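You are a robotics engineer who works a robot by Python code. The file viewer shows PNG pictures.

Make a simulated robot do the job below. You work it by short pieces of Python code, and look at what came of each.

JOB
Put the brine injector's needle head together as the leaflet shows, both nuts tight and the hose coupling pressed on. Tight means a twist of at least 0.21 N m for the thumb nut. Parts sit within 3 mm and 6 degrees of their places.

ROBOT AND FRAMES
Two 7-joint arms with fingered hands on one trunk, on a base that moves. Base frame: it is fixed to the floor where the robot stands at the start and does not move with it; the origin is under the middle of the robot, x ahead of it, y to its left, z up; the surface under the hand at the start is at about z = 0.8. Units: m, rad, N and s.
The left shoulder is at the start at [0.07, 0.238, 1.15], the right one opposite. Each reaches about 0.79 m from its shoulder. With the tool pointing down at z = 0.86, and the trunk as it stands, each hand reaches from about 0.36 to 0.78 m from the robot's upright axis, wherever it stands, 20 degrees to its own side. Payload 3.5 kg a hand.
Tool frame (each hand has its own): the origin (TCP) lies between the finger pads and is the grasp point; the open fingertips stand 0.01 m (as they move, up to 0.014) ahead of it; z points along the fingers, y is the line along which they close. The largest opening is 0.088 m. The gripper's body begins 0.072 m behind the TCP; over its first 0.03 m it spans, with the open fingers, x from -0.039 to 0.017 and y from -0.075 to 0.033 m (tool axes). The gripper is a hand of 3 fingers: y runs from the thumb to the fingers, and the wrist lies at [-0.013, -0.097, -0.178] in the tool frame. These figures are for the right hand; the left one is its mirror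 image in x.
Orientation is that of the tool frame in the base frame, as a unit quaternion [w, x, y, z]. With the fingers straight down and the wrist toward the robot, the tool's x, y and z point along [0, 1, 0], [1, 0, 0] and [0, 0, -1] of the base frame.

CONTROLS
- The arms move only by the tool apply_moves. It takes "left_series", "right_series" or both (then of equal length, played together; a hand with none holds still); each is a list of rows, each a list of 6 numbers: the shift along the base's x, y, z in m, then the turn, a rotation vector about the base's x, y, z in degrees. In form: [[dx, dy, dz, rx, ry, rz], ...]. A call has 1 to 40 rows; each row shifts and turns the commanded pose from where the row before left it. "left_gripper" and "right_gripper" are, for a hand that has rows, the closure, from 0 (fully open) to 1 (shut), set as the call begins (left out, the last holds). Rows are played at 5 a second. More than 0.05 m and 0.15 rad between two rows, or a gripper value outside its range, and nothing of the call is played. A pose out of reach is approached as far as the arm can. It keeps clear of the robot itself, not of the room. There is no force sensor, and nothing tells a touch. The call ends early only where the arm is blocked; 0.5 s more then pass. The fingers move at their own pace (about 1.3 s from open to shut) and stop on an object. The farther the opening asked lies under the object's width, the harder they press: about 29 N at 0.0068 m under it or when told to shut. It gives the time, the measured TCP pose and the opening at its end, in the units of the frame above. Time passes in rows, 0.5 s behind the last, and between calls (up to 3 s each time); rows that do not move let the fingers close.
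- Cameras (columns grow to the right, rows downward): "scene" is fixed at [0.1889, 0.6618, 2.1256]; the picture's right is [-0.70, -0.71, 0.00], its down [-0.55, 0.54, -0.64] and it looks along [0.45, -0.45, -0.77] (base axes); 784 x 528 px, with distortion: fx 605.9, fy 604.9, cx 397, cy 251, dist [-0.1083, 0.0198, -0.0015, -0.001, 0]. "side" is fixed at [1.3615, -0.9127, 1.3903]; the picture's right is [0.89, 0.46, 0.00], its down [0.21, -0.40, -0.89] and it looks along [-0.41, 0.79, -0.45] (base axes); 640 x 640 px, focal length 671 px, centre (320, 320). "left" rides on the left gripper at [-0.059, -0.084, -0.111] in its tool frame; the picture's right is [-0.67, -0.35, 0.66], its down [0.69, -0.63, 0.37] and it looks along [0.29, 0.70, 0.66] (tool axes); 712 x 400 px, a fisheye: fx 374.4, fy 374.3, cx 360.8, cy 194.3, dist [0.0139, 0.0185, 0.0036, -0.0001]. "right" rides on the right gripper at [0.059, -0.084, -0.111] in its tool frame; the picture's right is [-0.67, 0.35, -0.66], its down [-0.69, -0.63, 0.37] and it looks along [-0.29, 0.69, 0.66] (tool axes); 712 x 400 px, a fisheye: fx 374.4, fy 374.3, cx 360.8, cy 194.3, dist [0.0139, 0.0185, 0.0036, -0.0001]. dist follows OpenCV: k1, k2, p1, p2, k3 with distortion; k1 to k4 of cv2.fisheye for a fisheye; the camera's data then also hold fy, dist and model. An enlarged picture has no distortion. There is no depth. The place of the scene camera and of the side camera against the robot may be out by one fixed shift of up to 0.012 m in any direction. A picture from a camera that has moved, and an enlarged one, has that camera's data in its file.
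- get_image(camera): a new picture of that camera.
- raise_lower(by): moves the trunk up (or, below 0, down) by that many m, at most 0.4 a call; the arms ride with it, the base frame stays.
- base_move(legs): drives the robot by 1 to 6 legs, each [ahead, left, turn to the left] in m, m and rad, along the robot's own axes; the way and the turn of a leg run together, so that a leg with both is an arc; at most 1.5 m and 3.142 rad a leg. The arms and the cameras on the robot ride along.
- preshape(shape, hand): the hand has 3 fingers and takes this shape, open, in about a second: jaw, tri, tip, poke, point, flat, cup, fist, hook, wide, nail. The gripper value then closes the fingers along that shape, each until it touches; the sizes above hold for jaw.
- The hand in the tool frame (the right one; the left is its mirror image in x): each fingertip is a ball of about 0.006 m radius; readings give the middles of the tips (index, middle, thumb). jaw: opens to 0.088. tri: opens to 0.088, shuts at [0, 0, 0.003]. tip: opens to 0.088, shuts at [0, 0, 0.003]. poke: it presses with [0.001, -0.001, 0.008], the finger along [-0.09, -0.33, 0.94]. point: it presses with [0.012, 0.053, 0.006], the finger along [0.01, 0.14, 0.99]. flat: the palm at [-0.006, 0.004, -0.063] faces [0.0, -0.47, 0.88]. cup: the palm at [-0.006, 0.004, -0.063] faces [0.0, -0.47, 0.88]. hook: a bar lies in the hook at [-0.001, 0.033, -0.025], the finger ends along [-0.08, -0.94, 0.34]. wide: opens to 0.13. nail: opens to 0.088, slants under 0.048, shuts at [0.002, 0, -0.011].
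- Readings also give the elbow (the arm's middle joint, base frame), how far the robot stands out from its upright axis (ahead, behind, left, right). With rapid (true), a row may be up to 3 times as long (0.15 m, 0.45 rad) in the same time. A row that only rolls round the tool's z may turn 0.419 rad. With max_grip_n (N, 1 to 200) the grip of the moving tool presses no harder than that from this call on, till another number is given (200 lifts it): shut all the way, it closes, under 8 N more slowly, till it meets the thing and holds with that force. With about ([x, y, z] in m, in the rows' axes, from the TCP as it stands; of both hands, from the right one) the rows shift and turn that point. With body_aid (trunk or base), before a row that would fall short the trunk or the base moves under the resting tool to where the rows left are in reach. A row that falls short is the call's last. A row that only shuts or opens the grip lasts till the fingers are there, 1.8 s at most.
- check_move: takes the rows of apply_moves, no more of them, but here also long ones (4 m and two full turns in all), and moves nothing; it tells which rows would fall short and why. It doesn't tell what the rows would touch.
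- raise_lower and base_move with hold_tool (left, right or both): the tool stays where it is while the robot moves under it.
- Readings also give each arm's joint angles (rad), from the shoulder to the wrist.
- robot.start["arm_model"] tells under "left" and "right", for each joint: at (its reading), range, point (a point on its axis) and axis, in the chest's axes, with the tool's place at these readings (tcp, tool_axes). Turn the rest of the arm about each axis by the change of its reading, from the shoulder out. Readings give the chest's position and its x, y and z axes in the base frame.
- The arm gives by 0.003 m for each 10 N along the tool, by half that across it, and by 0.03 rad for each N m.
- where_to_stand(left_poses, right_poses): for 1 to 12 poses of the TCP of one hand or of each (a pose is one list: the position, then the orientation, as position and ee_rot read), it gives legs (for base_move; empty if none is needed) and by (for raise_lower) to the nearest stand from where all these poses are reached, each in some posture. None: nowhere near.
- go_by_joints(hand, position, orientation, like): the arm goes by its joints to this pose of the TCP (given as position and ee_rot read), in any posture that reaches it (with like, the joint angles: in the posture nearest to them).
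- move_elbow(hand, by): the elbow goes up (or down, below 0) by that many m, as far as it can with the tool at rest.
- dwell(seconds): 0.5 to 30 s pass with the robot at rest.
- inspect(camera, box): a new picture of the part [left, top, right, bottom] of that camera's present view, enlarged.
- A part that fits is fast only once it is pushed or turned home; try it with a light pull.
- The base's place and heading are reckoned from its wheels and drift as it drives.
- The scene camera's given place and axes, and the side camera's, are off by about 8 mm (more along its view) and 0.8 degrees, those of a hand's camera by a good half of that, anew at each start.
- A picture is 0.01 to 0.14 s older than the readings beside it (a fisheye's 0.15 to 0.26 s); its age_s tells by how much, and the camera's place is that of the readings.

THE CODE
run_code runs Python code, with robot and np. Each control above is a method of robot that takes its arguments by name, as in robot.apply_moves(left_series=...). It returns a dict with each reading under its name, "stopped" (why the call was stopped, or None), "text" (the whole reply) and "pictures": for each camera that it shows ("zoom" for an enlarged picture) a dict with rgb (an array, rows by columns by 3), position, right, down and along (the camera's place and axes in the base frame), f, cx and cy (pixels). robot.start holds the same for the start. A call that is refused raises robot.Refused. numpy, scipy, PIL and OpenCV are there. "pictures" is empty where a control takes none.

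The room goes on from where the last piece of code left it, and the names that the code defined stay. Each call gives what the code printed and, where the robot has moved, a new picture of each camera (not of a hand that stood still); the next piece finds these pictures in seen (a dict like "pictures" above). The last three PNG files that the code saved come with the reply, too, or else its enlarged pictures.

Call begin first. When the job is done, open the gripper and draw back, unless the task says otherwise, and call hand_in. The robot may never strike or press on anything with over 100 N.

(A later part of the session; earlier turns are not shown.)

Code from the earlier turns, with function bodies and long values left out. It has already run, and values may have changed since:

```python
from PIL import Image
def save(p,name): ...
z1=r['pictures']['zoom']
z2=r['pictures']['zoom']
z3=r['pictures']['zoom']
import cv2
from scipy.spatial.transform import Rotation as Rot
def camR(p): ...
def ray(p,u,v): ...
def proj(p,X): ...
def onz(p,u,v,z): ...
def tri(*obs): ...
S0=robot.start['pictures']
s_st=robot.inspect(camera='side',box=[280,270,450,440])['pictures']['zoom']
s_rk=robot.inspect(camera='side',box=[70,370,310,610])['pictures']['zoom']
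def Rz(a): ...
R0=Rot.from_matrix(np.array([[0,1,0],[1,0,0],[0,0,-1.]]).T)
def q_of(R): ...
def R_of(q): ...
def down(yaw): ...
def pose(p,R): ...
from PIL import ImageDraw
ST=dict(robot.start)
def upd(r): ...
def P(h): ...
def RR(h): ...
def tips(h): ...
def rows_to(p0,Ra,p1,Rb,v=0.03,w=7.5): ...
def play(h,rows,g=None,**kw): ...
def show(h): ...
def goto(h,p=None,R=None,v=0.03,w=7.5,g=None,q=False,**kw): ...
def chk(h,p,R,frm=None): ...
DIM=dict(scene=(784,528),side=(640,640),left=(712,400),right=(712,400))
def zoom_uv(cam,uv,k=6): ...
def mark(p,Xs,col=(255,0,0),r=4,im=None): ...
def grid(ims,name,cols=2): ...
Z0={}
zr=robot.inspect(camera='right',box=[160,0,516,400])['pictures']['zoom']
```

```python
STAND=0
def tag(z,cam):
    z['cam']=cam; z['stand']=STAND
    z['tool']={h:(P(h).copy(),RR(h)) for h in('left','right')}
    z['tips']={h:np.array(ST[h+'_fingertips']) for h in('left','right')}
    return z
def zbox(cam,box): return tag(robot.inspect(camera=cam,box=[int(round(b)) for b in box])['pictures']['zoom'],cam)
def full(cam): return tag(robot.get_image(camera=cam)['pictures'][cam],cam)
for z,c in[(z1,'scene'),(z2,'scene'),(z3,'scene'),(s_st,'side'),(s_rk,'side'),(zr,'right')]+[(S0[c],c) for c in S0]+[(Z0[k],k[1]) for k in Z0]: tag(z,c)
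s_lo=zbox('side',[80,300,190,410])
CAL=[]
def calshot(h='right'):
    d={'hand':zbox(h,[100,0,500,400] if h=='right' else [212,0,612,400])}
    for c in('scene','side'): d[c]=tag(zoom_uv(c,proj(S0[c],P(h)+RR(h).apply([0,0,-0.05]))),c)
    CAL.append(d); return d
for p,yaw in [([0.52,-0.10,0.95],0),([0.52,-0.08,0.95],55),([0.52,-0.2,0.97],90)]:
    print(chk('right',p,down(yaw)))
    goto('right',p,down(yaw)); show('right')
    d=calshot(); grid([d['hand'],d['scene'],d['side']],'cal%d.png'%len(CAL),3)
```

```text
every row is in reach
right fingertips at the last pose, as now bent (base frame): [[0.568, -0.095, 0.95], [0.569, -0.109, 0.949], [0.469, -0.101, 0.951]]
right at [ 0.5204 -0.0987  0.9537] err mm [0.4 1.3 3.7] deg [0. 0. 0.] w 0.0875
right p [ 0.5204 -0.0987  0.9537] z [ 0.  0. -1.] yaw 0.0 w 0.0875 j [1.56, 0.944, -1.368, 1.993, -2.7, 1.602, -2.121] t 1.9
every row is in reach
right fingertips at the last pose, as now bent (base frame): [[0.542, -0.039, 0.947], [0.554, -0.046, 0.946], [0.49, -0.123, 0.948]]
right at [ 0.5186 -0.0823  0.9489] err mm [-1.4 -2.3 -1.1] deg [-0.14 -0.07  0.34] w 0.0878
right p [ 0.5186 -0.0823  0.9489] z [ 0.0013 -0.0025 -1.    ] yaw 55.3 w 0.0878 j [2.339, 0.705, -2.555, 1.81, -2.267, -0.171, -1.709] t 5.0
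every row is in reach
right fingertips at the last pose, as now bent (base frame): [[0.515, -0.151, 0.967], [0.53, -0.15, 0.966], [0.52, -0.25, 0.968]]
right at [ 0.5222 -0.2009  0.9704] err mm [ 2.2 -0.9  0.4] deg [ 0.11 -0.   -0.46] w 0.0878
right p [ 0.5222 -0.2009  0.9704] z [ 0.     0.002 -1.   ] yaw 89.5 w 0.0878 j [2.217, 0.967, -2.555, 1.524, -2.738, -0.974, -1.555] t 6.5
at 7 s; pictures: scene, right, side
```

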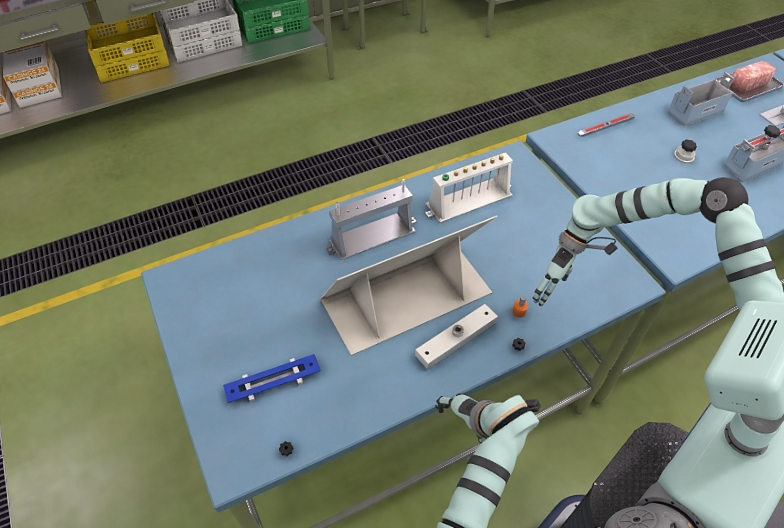

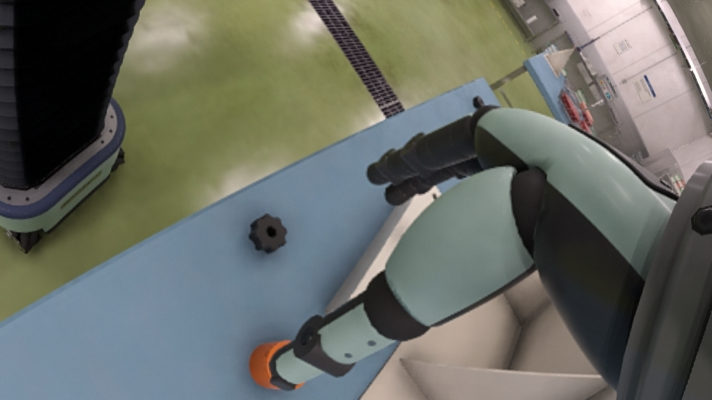

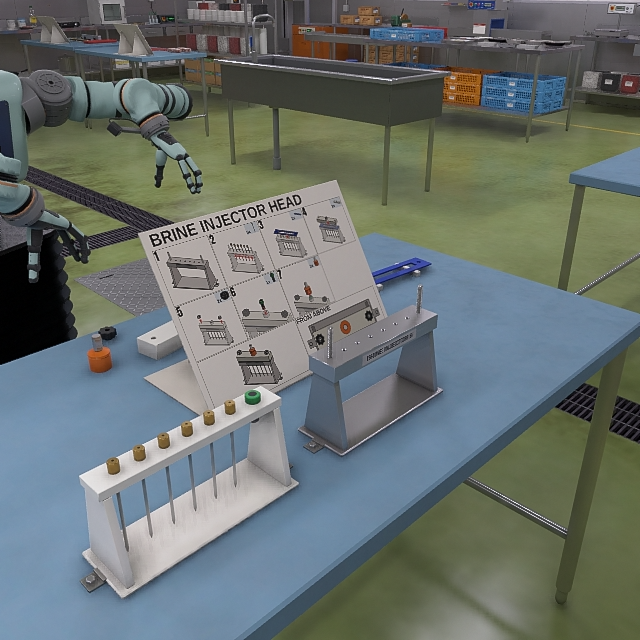

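View /workdir/runs/start0/cal1.png

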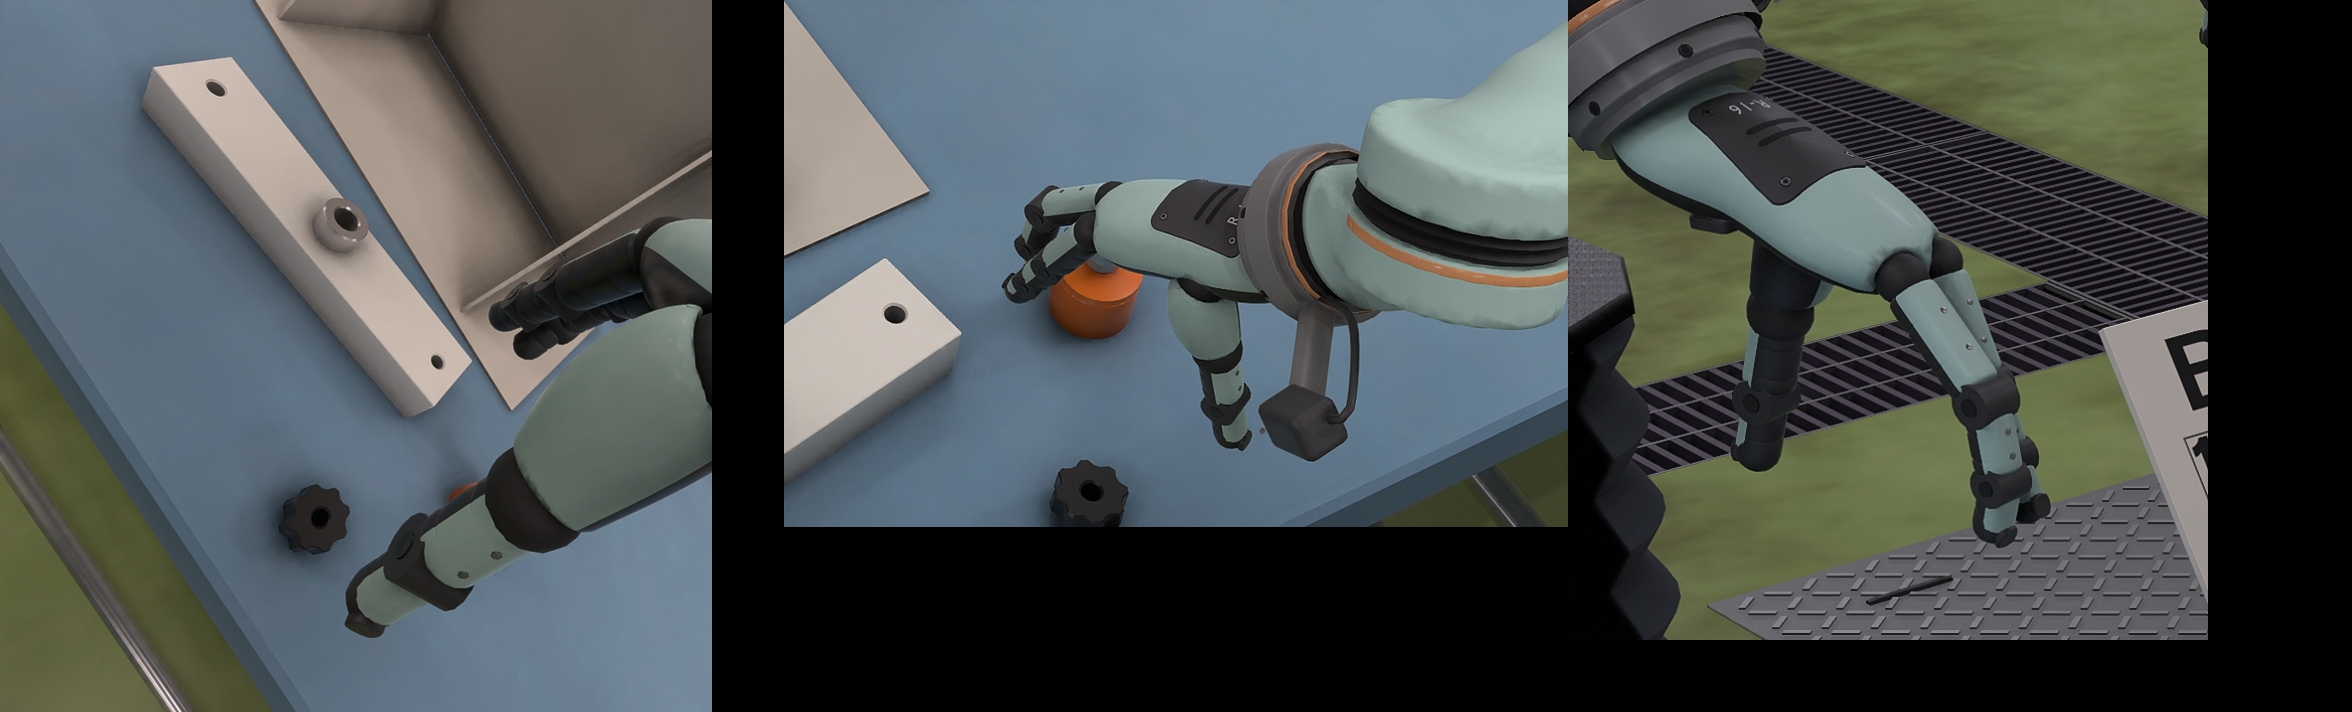

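```python
for i in range(2):
    upd(robot.dwell(seconds=0.5)); show('right')
for i in range(2):
    r=play('right',[[0,0,0,0,0,0]]); show('right')
for dz in(0.01,-0.01,0.01,-0.01):
    r=play('right',[[0,0,dz,0,0,0]]); show('right')
print(r['text'])
```

```text
right p [ 0.5223 -0.2008  0.9703] z [-0.002  0.002 -1.   ] yaw 89.4 w 0.0878 j [2.218, 0.967, -2.557, 1.525, -2.738, -0.974, -1.555] t 7.0
right p [ 0.5223 -0.2007  0.9704] z [-0.002  0.002 -1.   ] yaw 89.4 w 0.0878 j [2.218, 0.967, -2.557, 1.525, -2.738, -0.972, -1.555] t 7.5
right p [ 0.5223 -0.2007  0.9704] z [-0.002  0.002 -1.   ] yaw 89.4 w 0.0878 j [2.218, 0.967, -2.557, 1.525, -2.738, -0.972, -1.555] t 7.8
right p [ 0.5223 -0.2007  0.9704] z [-0.002  0.002 -1.   ] yaw 89.4 w 0.0878 j [2.218, 0.967, -2.557, 1.525, -2.738, -0.972, -1.555] t 8.1
right p [ 0.52   -0.1996  0.9803] z [ 0.     0.002 -1.   ] yaw 89.4 w 0.0878 j [2.244, 0.972, -2.562, 1.532, -2.738, -0.986, -1.534] t 8.7
right p [ 0.5215 -0.199   0.9706] z [-0.002  0.002 -1.   ] yaw 89.4 w 0.0878 j [2.217, 0.965, -2.553, 1.527, -2.738, -0.967, -1.555] t 9.3
right p [ 0.5217 -0.1994  0.9804] z [ 0.     0.002 -1.   ] yaw 89.4 w 0.0878 j [2.241, 0.97, -2.559, 1.527, -2.738, -0.988, -1.532] t 10.0
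right p [ 0.5225 -0.1991  0.969 ] z [-0.002  0.002 -1.   ] yaw 89.4 w 0.0878 j [2.217, 0.965, -2.552, 1.527, -2.74, -0.967, -1.553] t 10.5
time_s: 10.5
left_position: [0.4459, 0.2131, 0.9945]
left_ee_rot: [0.0, 0.706, 0.708, -0.002]
left_width: 0.0874
left_shape: jaw
left_fingertips: [[-0.0047, 0.0491, 0.0019], [0.0092, 0.0506, 0.003], [0.0007, -0.0503, 0.0012]]
left_joint angles: [1.019, 1.264, -0.686, 2.363, 1.578, -1.874, 1.836]
left_elbow: [0.2378, 0.488, 1.1224]
right_position: [0.5225, -0.1991, 0.969]
right_ee_rot: [-0.001, 0.005, 1.0, 0.001]
right_width: 0.0878
right_shape: jaw
right_fingertips: [[0.005, 0.0491, 0.0019], [-0.0091, 0.0497, 0.0024], [0.0006, -0.0498, 0.0008]]
right_joint angles: [2.217, 0.965, -2.552, 1.527, -2.74, -0.967, -1.553]
right_elbow: [0.3071, -0.3589, 1.3176]
right joints allow a turn about the tool's z of: [0.349, -1.92]
trunk travel left (down, up): [-0.225, 0.23]
robot x, y, heading: [0.0022, -0.0006, -0.003]
stands out: [0.585, 0.23, 0.554, 0.428]
chest position: [0.016, 0.0003, 1.1493]
chest axes: [[0.99, 0.0, -0.1412], [0.0, 1.0, -0.0002], [0.1412, 0.0002, 0.99]]
at 11 s; pictures: scene, side
```

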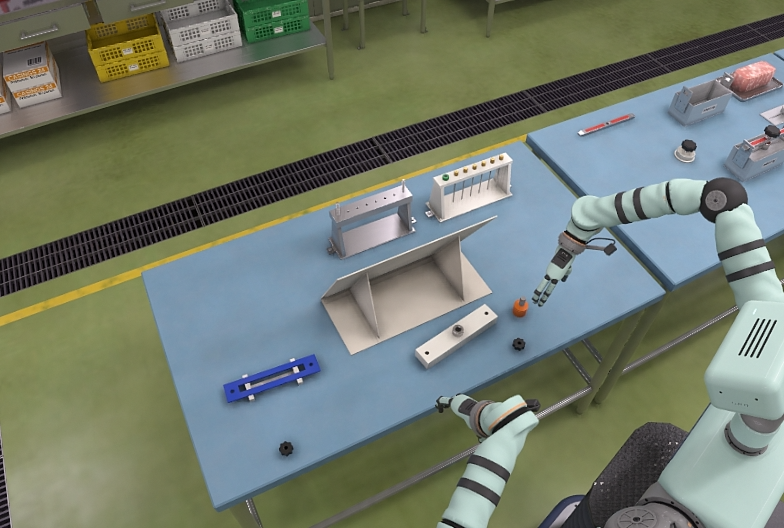

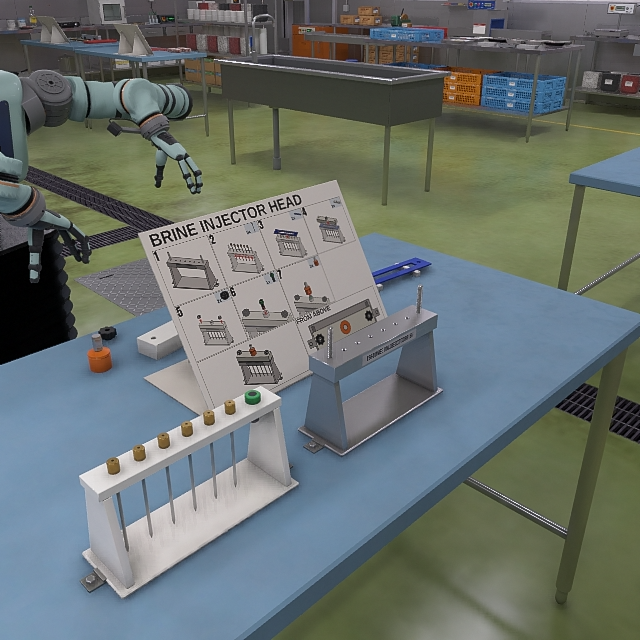

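```python
CMD={'right':[np.array([0.521,-0.1992,0.970]),down(89.6)],'left':[np.array([0.4458,0.2132,0.9945]),down(0)]}
HIST={'right':[],'left':[]}
def C(h): return CMD[h][0].copy()
def CR(h): return CMD[h][1]
def play(h,rows,g=None,**kw):
    r=None
    for i in range(0,len(rows),40):
        a={h+'_series':[[float(x) for x in rw] for rw in rows[i:i+40]]}
        if g is not None: a[h+'_gripper']=float(g)
        r=upd(robot.apply_moves(**a,**kw))
        for rw in rows[i:i+40]:
            CMD[h][0]=CMD[h][0]+np.array(rw[:3]); CMD[h][1]=Rot.from_rotvec(rw[3:],degrees=True)*CMD[h][1]
        e=np.r_[(P(h)-C(h))*1e3,(RR(h)*CR(h).inv()).as_rotvec(degrees=True)]
        if r.get('stopped') or np.abs(e[:3]).max()>8 or np.abs(e[3:]).max()>3:
            print('!! off command',np.round(e,1),r['text'][:300].split('time_s')[0]); CMD[h]=[P(h),RR(h)]; HIST[h]=[]; r['bad']=True
            break
        HIST[h].append(e)
    return r
def rebias(h,n=12):
    e=np.mean(HIST[h][-n:],0); print('bias',np.round(e,2),'n',len(HIST[h][-n:]))
    CMD[h][0]=C(h)+e[:3]/1e3; CMD[h][1]=Rot.from_rotvec(e[3:],degrees=True)*CR(h); HIST[h]=[x-e for x in HIST[h]]
def goto(h,p=None,R=None,v=0.03,w=7.5,g=None,q=False,**kw):
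    p=C(h) if p is None else np.array(p,float); R=CR(h) if R is None else R
    r=play(h,rows_to(C(h),CR(h),p,R,v,w),g,**kw)
    e=P(h)-p; ea=(RR(h)*R.inv()).as_rotvec(degrees=True)
    if not q: print(h,'at',P(h),'err mm',np.round(e*1e3,1),'deg',np.round(ea,2),'w',ST[h+'_width'])
    if r.get('bad'): raise RuntimeError('move fell short')
    return r
def rel(h,d,**kw): return goto(h,C(h)+np.array(d,float),**kw)
def chk(h,p,R):
    d=np.array(p,float)-C(h); rv=(R*CR(h).inv()).as_rotvec(degrees=True)
    return robot.check_move(**{h+'_series':[[float(x) for x in np.r_[d,rv]]]})['text']
def tag(z,cam):
    z['cam']=cam; z['stand']=STAND
    z['tool']={h:(P(h).copy(),RR(h)) for h in('left','right')}
    z['cmd']={h:(C(h),CR(h)) for h in('left','right')}
    z['tips']={h:np.array(ST[h+'_fingertips']) for h in('left','right')}
    return z
def gray(z): return cv2.cvtColor(np.asarray(z['rgb']).astype('uint8'),cv2.COLOR_RGB2GRAY).astype(np.float32)
def match(za,zb,uv,r=25,s=40):
    a,b=gray(za),gray(zb);u,v=int(round(uv[0])),int(round(uv[1]))
    T=a[v-r:v+r+1,u-r:u+r+1];u0,v0=max(u-r-s,0),max(v-r-s,0);I=b[v0:v+r+s+1,u0:u+r+s+1]
    M=cv2.matchTemplate(I,T,cv2.TM_CCOEFF_NORMED);j,i=np.unravel_index(M.argmax(),M.shape)
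    def sub(a,b,c): return 0.5*(a-c)/(a-2*b+c)
    du=sub(M[j,i-1],M[j,i],M[j,i+1]) if 0<i<M.shape[1]-1 else 0; dv=sub(M[j-1,i],M[j,i],M[j+1,i]) if 0<j<M.shape[0]-1 else 0
    return np.array([u0+i+r+du-u,v0+j+r+dv-v]),M.max()
bx=[495,225,625,313]
ref=zbox('scene',bx); save(ref,'a.png')
for d in([0,0,.01],[0,0,-.01],[.01,0,0],[0,.01,0],[0,0,0.001]):
    rel('right',d,q=True); rel('right',-np.array(d),q=True)
    z=zbox('scene',bx); print(d,match(ref,z,(300,400)),np.round(HIST['right'][-1],2))
rebias('right')
for d in CAL+[{'hand':zr}]:
    z=d['hand'];p,R=z['tool']['right']; print(R.inv().apply(z['position']-p),(R.inv()*Rot.from_matrix(camR(z))).as_rotvec(degrees=True))
```

```text
[0, 0, 0.01] (array([4.089 , 0.5548]), np.float32(0.96563387)) [ 0.6  -0.8  -0.6   0.11  0.11 -0.17]
[0, 0, -0.01] (array([6.9779, 1.0281]), np.float32(0.9967472)) [-1.1  -1.2  -0.3   0.11 -0.   -0.17]
[0.01, 0, 0] (array([1.9513, 1.021 ]), np.float32(0.99559516)) [-0.3   0.9  -0.8   0.23 -0.   -0.17]
[0, 0.01, 0] (array([ 6.2646, -0.9061]), np.float32(0.98396903)) [-0.7  -1.2   0.5   0.23 -0.   -0.17]
[0, 0, 0.001] (array([3.1899, 0.116 ]), np.float32(0.99076784)) [ 0.6  -0.4  -0.6   0.11  0.11 -0.17]
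bias [-0.28 -0.51 -0.52  0.14  0.06 -0.16] n 10
[ 0.0578 -0.0844 -0.1102] [-41.556   46.6916 130.7691]
[ 0.0593 -0.0836 -0.1089] [-41.7163  46.9682 130.8043]
[ 0.059  -0.0846 -0.1098] [-41.3789  46.9814 130.7841]
[ 0.0581 -0.0846 -0.1116] [-41.5824  46.7337 130.7477]
at 16 s; pictures: scene, side, a.png
```

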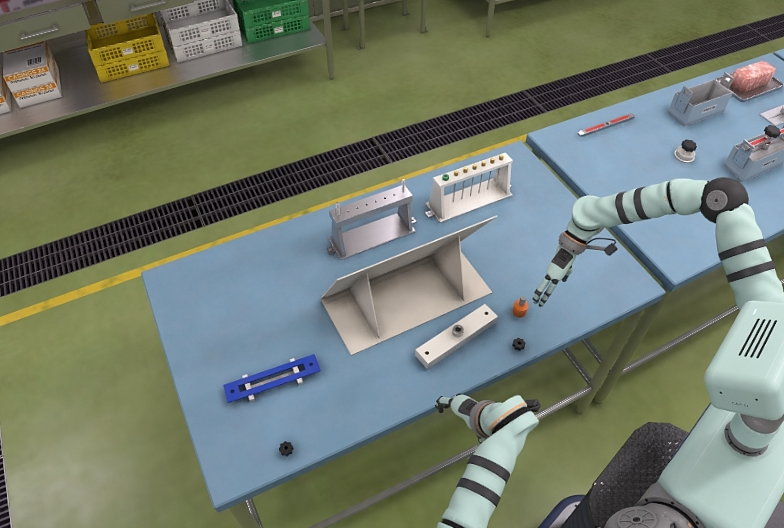

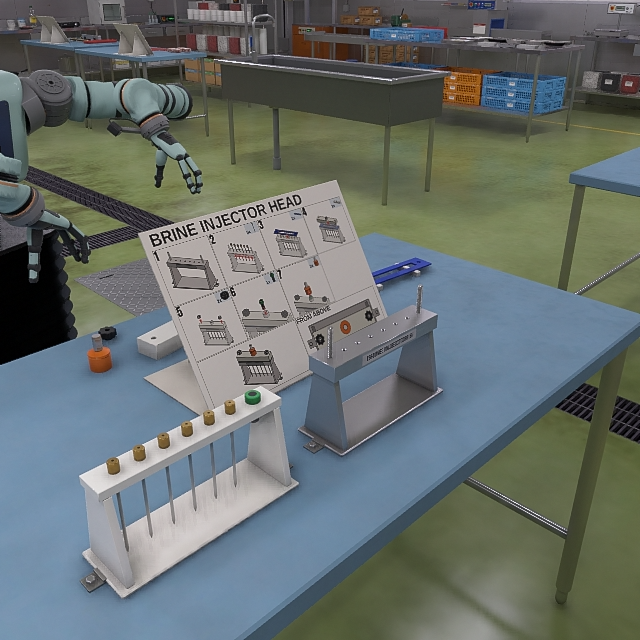

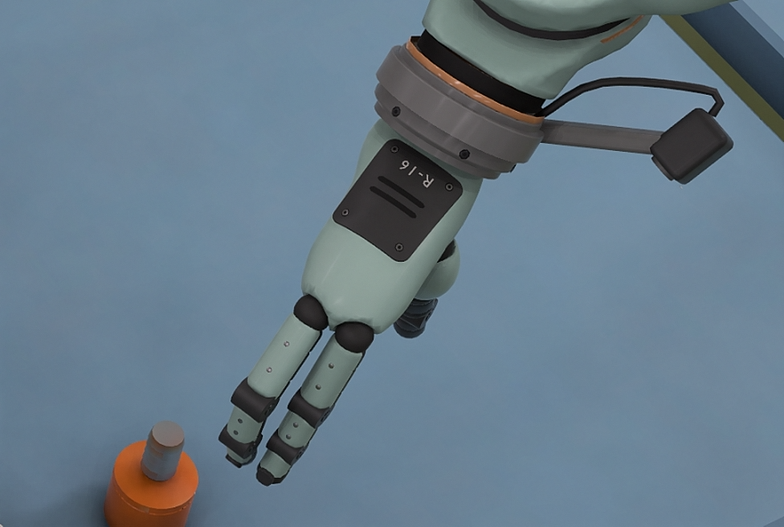

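```python
def calshot(h='right'):
    upd(robot.dwell(seconds=0.6))
    d={'hand':zbox(h,[100,0,500,400] if h=='right' else [212,0,612,400])}
    for c in('scene','side'): d[c]=tag(zoom_uv(c,proj(S0[c],P(h)+RR(h).apply([0,0,-0.05]))),c)
    z=d['hand'];p,R=z['tool'][h]; print('mount',R.inv().apply(z['position']-p),(R.inv()*Rot.from_matrix(camR(z))).as_rotvec(degrees=True))
    CAL.append(d); return d
calshot()
tilt=lambda ax,a:Rot.from_euler(ax,a,degrees=True)
for p,R in [([0.55,-0.2,0.95],down(45)),([0.56,-0.17,0.93],down(5)),([0.52,-0.08,0.95],down(-25)),([0.50,-0.15,1.0],tilt('y',-25)*down(0)),([0.56,-0.02,0.93],tilt('x',20)*down(20))]:
    t=chk('right',p,R)
    if not t.startswith('every'): print(t); continue
    goto('right',p,R); calshot()
grid([d['hand'] for d in CAL[3:5]],'a.png');grid([d['hand'] for d in CAL[5:7]],'b.png');grid([d['hand'] for d in CAL[7:9]],'c.png')
```

```text
mount [ 0.0589 -0.0866 -0.1103] [-41.4916  47.0413 130.8042]
right hand would fall short: row 1 (row 1: joint 3, 5 at its end (1 is at the shoulder); short by 0.007 m and 0.192 rad; another posture of the arm reaches the last pose; with body_aid the robot looks for a place from which the rows are in reach)
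right fingertips at the last pose, as now bent (base frame): [[0.581, -0.162, 0.948], [0.591, -0.171, 0.947], [0.514, -0.235, 0.949]]
right hand would fall short: row 1 (row 1: joint 3, 5 at its end (1 is at the shoulder); short by 0.036 m and 0.89 rad; another posture of the arm reaches the last pose; with body_aid the robot looks for a place from which the rows are in reach)
right fingertips at the last pose, as now bent (base frame): [[0.608, -0.16, 0.928], [0.61, -0.174, 0.927], [0.51, -0.174, 0.929]]
right hand would fall short: row 1 (row 1: joint 3, 5 at its end (1 is at the shoulder); short by 0.088 m and 1.484 rad; another posture of the arm reaches the last pose; with body_aid the robot looks for a place from which the rows are in reach)
right fingertips at the last pose, as now bent (base frame): [[0.566, -0.096, 0.948], [0.561, -0.109, 0.947], [0.474, -0.059, 0.949]]
right hand would fall short: row 1 (row 1: joint 5 at its end (1 is at the shoulder); short by 0.015 m and 0.384 rad; another posture of the arm reaches the last pose; with body_aid the robot looks for a place from which the rows are in reach)
right fingertips at the last pose, as now bent (base frame): [[0.545, -0.145, 1.019], [0.546, -0.159, 1.018], [0.455, -0.15, 0.978]]
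right at [ 0.5595 -0.0182  0.93  ] err mm [-0.5  1.8  0. ] deg [-0.06 -0.06  0.09] w 0.0878
mount [ 0.0577 -0.0853 -0.1105] [-41.5089  46.8464 130.8697]
Traceback (most recent call last):
  File "code10", line 14, in <module>
    grid([d['hand'] for d in CAL[3:5]],'a.png');grid([d['hand'] for d in CAL[5:7]],'b.png');grid([d['hand'] for d in CAL[7:9]],'c.png')
                                                ~~~~^^^^^^^^^^^^^^^^^^^^^^^^^^^^^^^^^^^^^^^
  File "code6", line 51, in grid
    w=max(i.width for i in ims);h=max(i.height for i in ims);rows=(len(ims)+cols-1)//cols
ValueError: max() iterable argument is empty
at 20 s; pictures: scene, right, side, a.png
```

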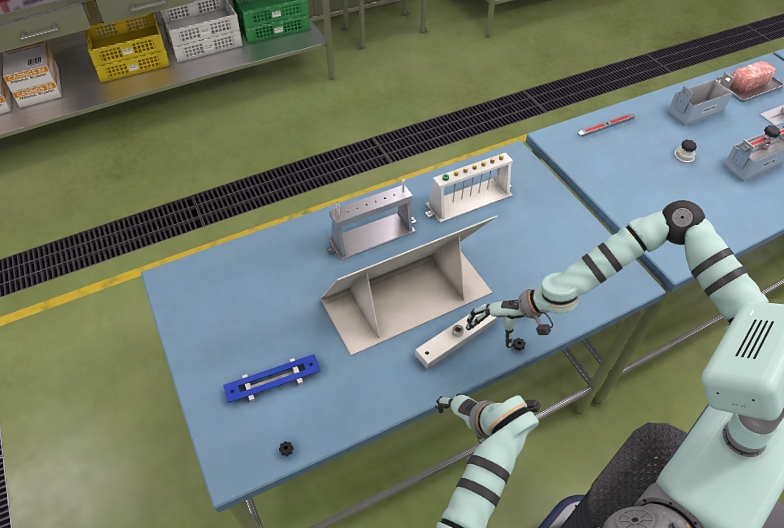

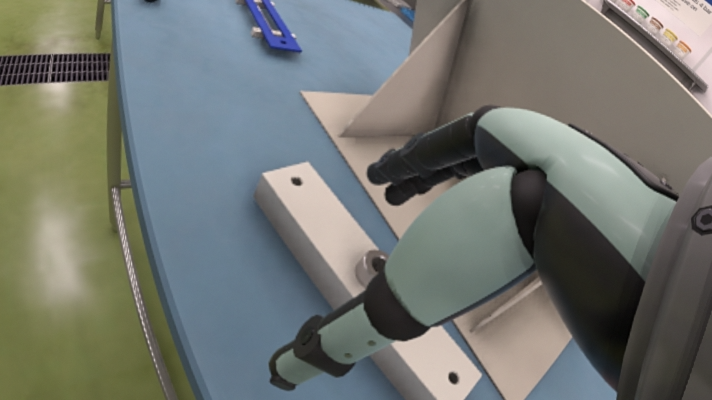

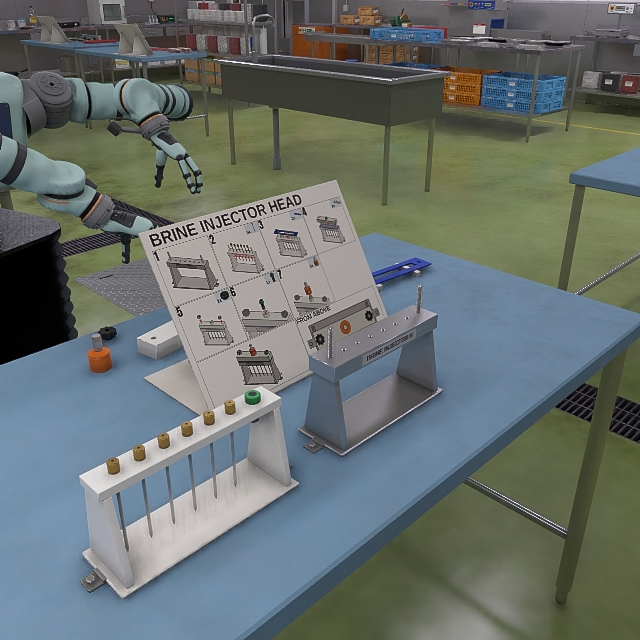

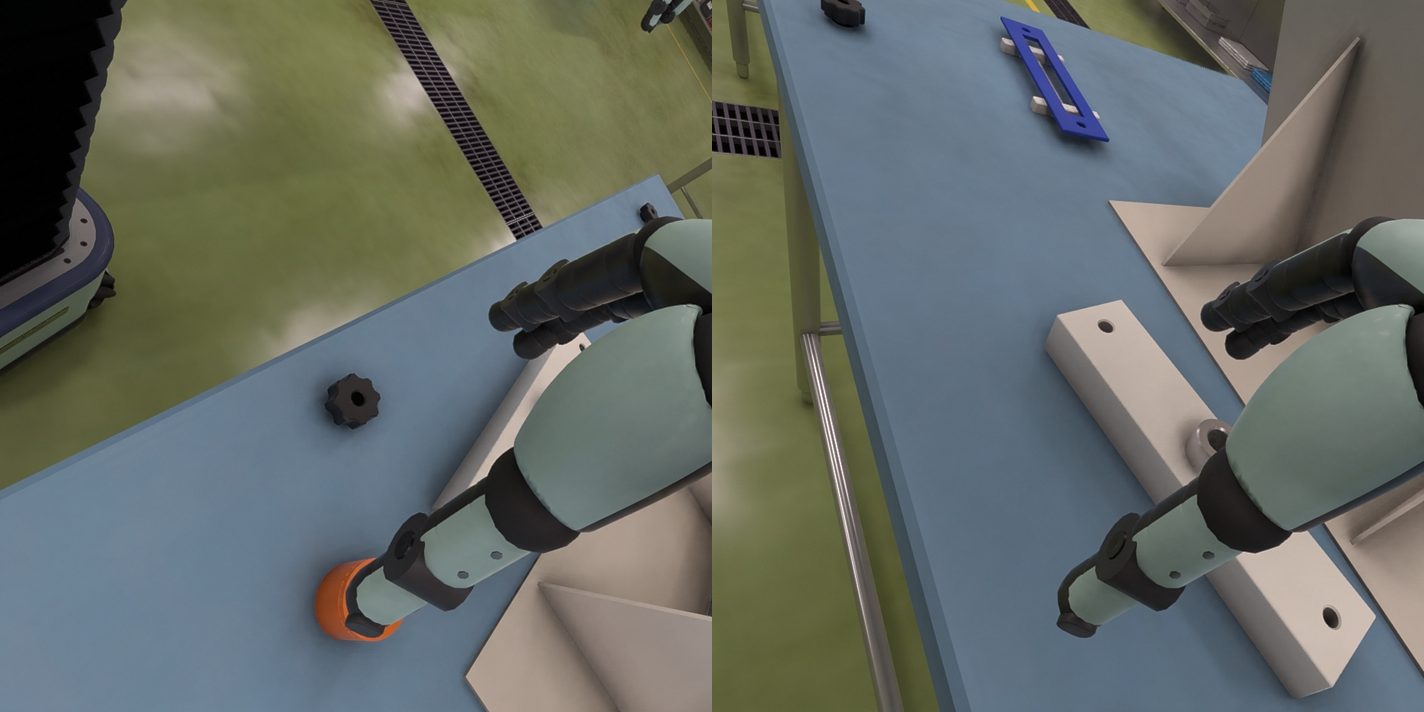

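```python
from scipy.optimize import least_squares
AM=robot.start['arm_model']
def chestT():
    return np.array(ST['chest position'],float),np.array(ST['chest axes'],float).T
def fkc(h,q):
    m=AM[h];R=np.eye(3);t=np.zeros(3);pts=[]
    for i in range(7):
        ax=np.array(m['axis'][i]);ax=ax/np.linalg.norm(ax);p=np.array(m['point'][i])
        pts.append(R@p+t)
        Ri=Rot.from_rotvec(ax*(q[i]-m['at'][i])).as_matrix()
        t=R@(p-Ri@p)+t;R=R@Ri
    return R@np.array(m['tcp'])+t,R@np.array(m['tool_axes']).T,pts
def fk(h,q,ch=None):
    c,A=ch or chestT();p,R,pts=fkc(h,q);return c+A@p,A@R,[c+A@x for x in pts]
def ik(h,p,R,q0,ch=None,reg=0.002):
    lo,hi=np.array(AM[h]['range']).T;Rm=R.as_matrix()
    def f(q):
        a,B,_=fk(h,q,ch);return np.r_[(a-p),0.3*Rot.from_matrix(B@Rm.T).as_rotvec(),reg*(q-q0)]
    s=least_squares(f,np.clip(q0,lo+0.031,hi-0.031),bounds=(lo+0.03,hi-0.03),max_nfev=60)
    return s.x,np.linalg.norm(s.fun[:6])
def J(h): return np.array(ST[h+'_joint angles'])
show('right');print(fk('right',J('right'))[0],fk('right',J('right'))[2][3],ST['right_elbow'])
grid([CAL[1]['hand'],CAL[2]['hand']],'a.png')
grid([CAL[1]['scene'],CAL[4]['scene'],CAL[0]['scene'],CAL[3]['scene']],'b.png')
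grid([CAL[1]['side'],CAL[4]['side'],CAL[0]['side'],s_lo],'c.png')
```

```text
right p [ 0.56   -0.0184  0.9305] z [ 0.0027  0.3415 -0.9399] yaw 19.1 w 0.0878 j [1.913, 0.827, -1.979, 1.766, -2.517, 0.459, -1.433] t 19.9
[ 0.5569 -0.0189  0.9321] [ 0.3503 -0.3313  1.2404] [0.3508, -0.3296, 1.2408]
at 20 s; pictures: a.png, b.png, c.png
```

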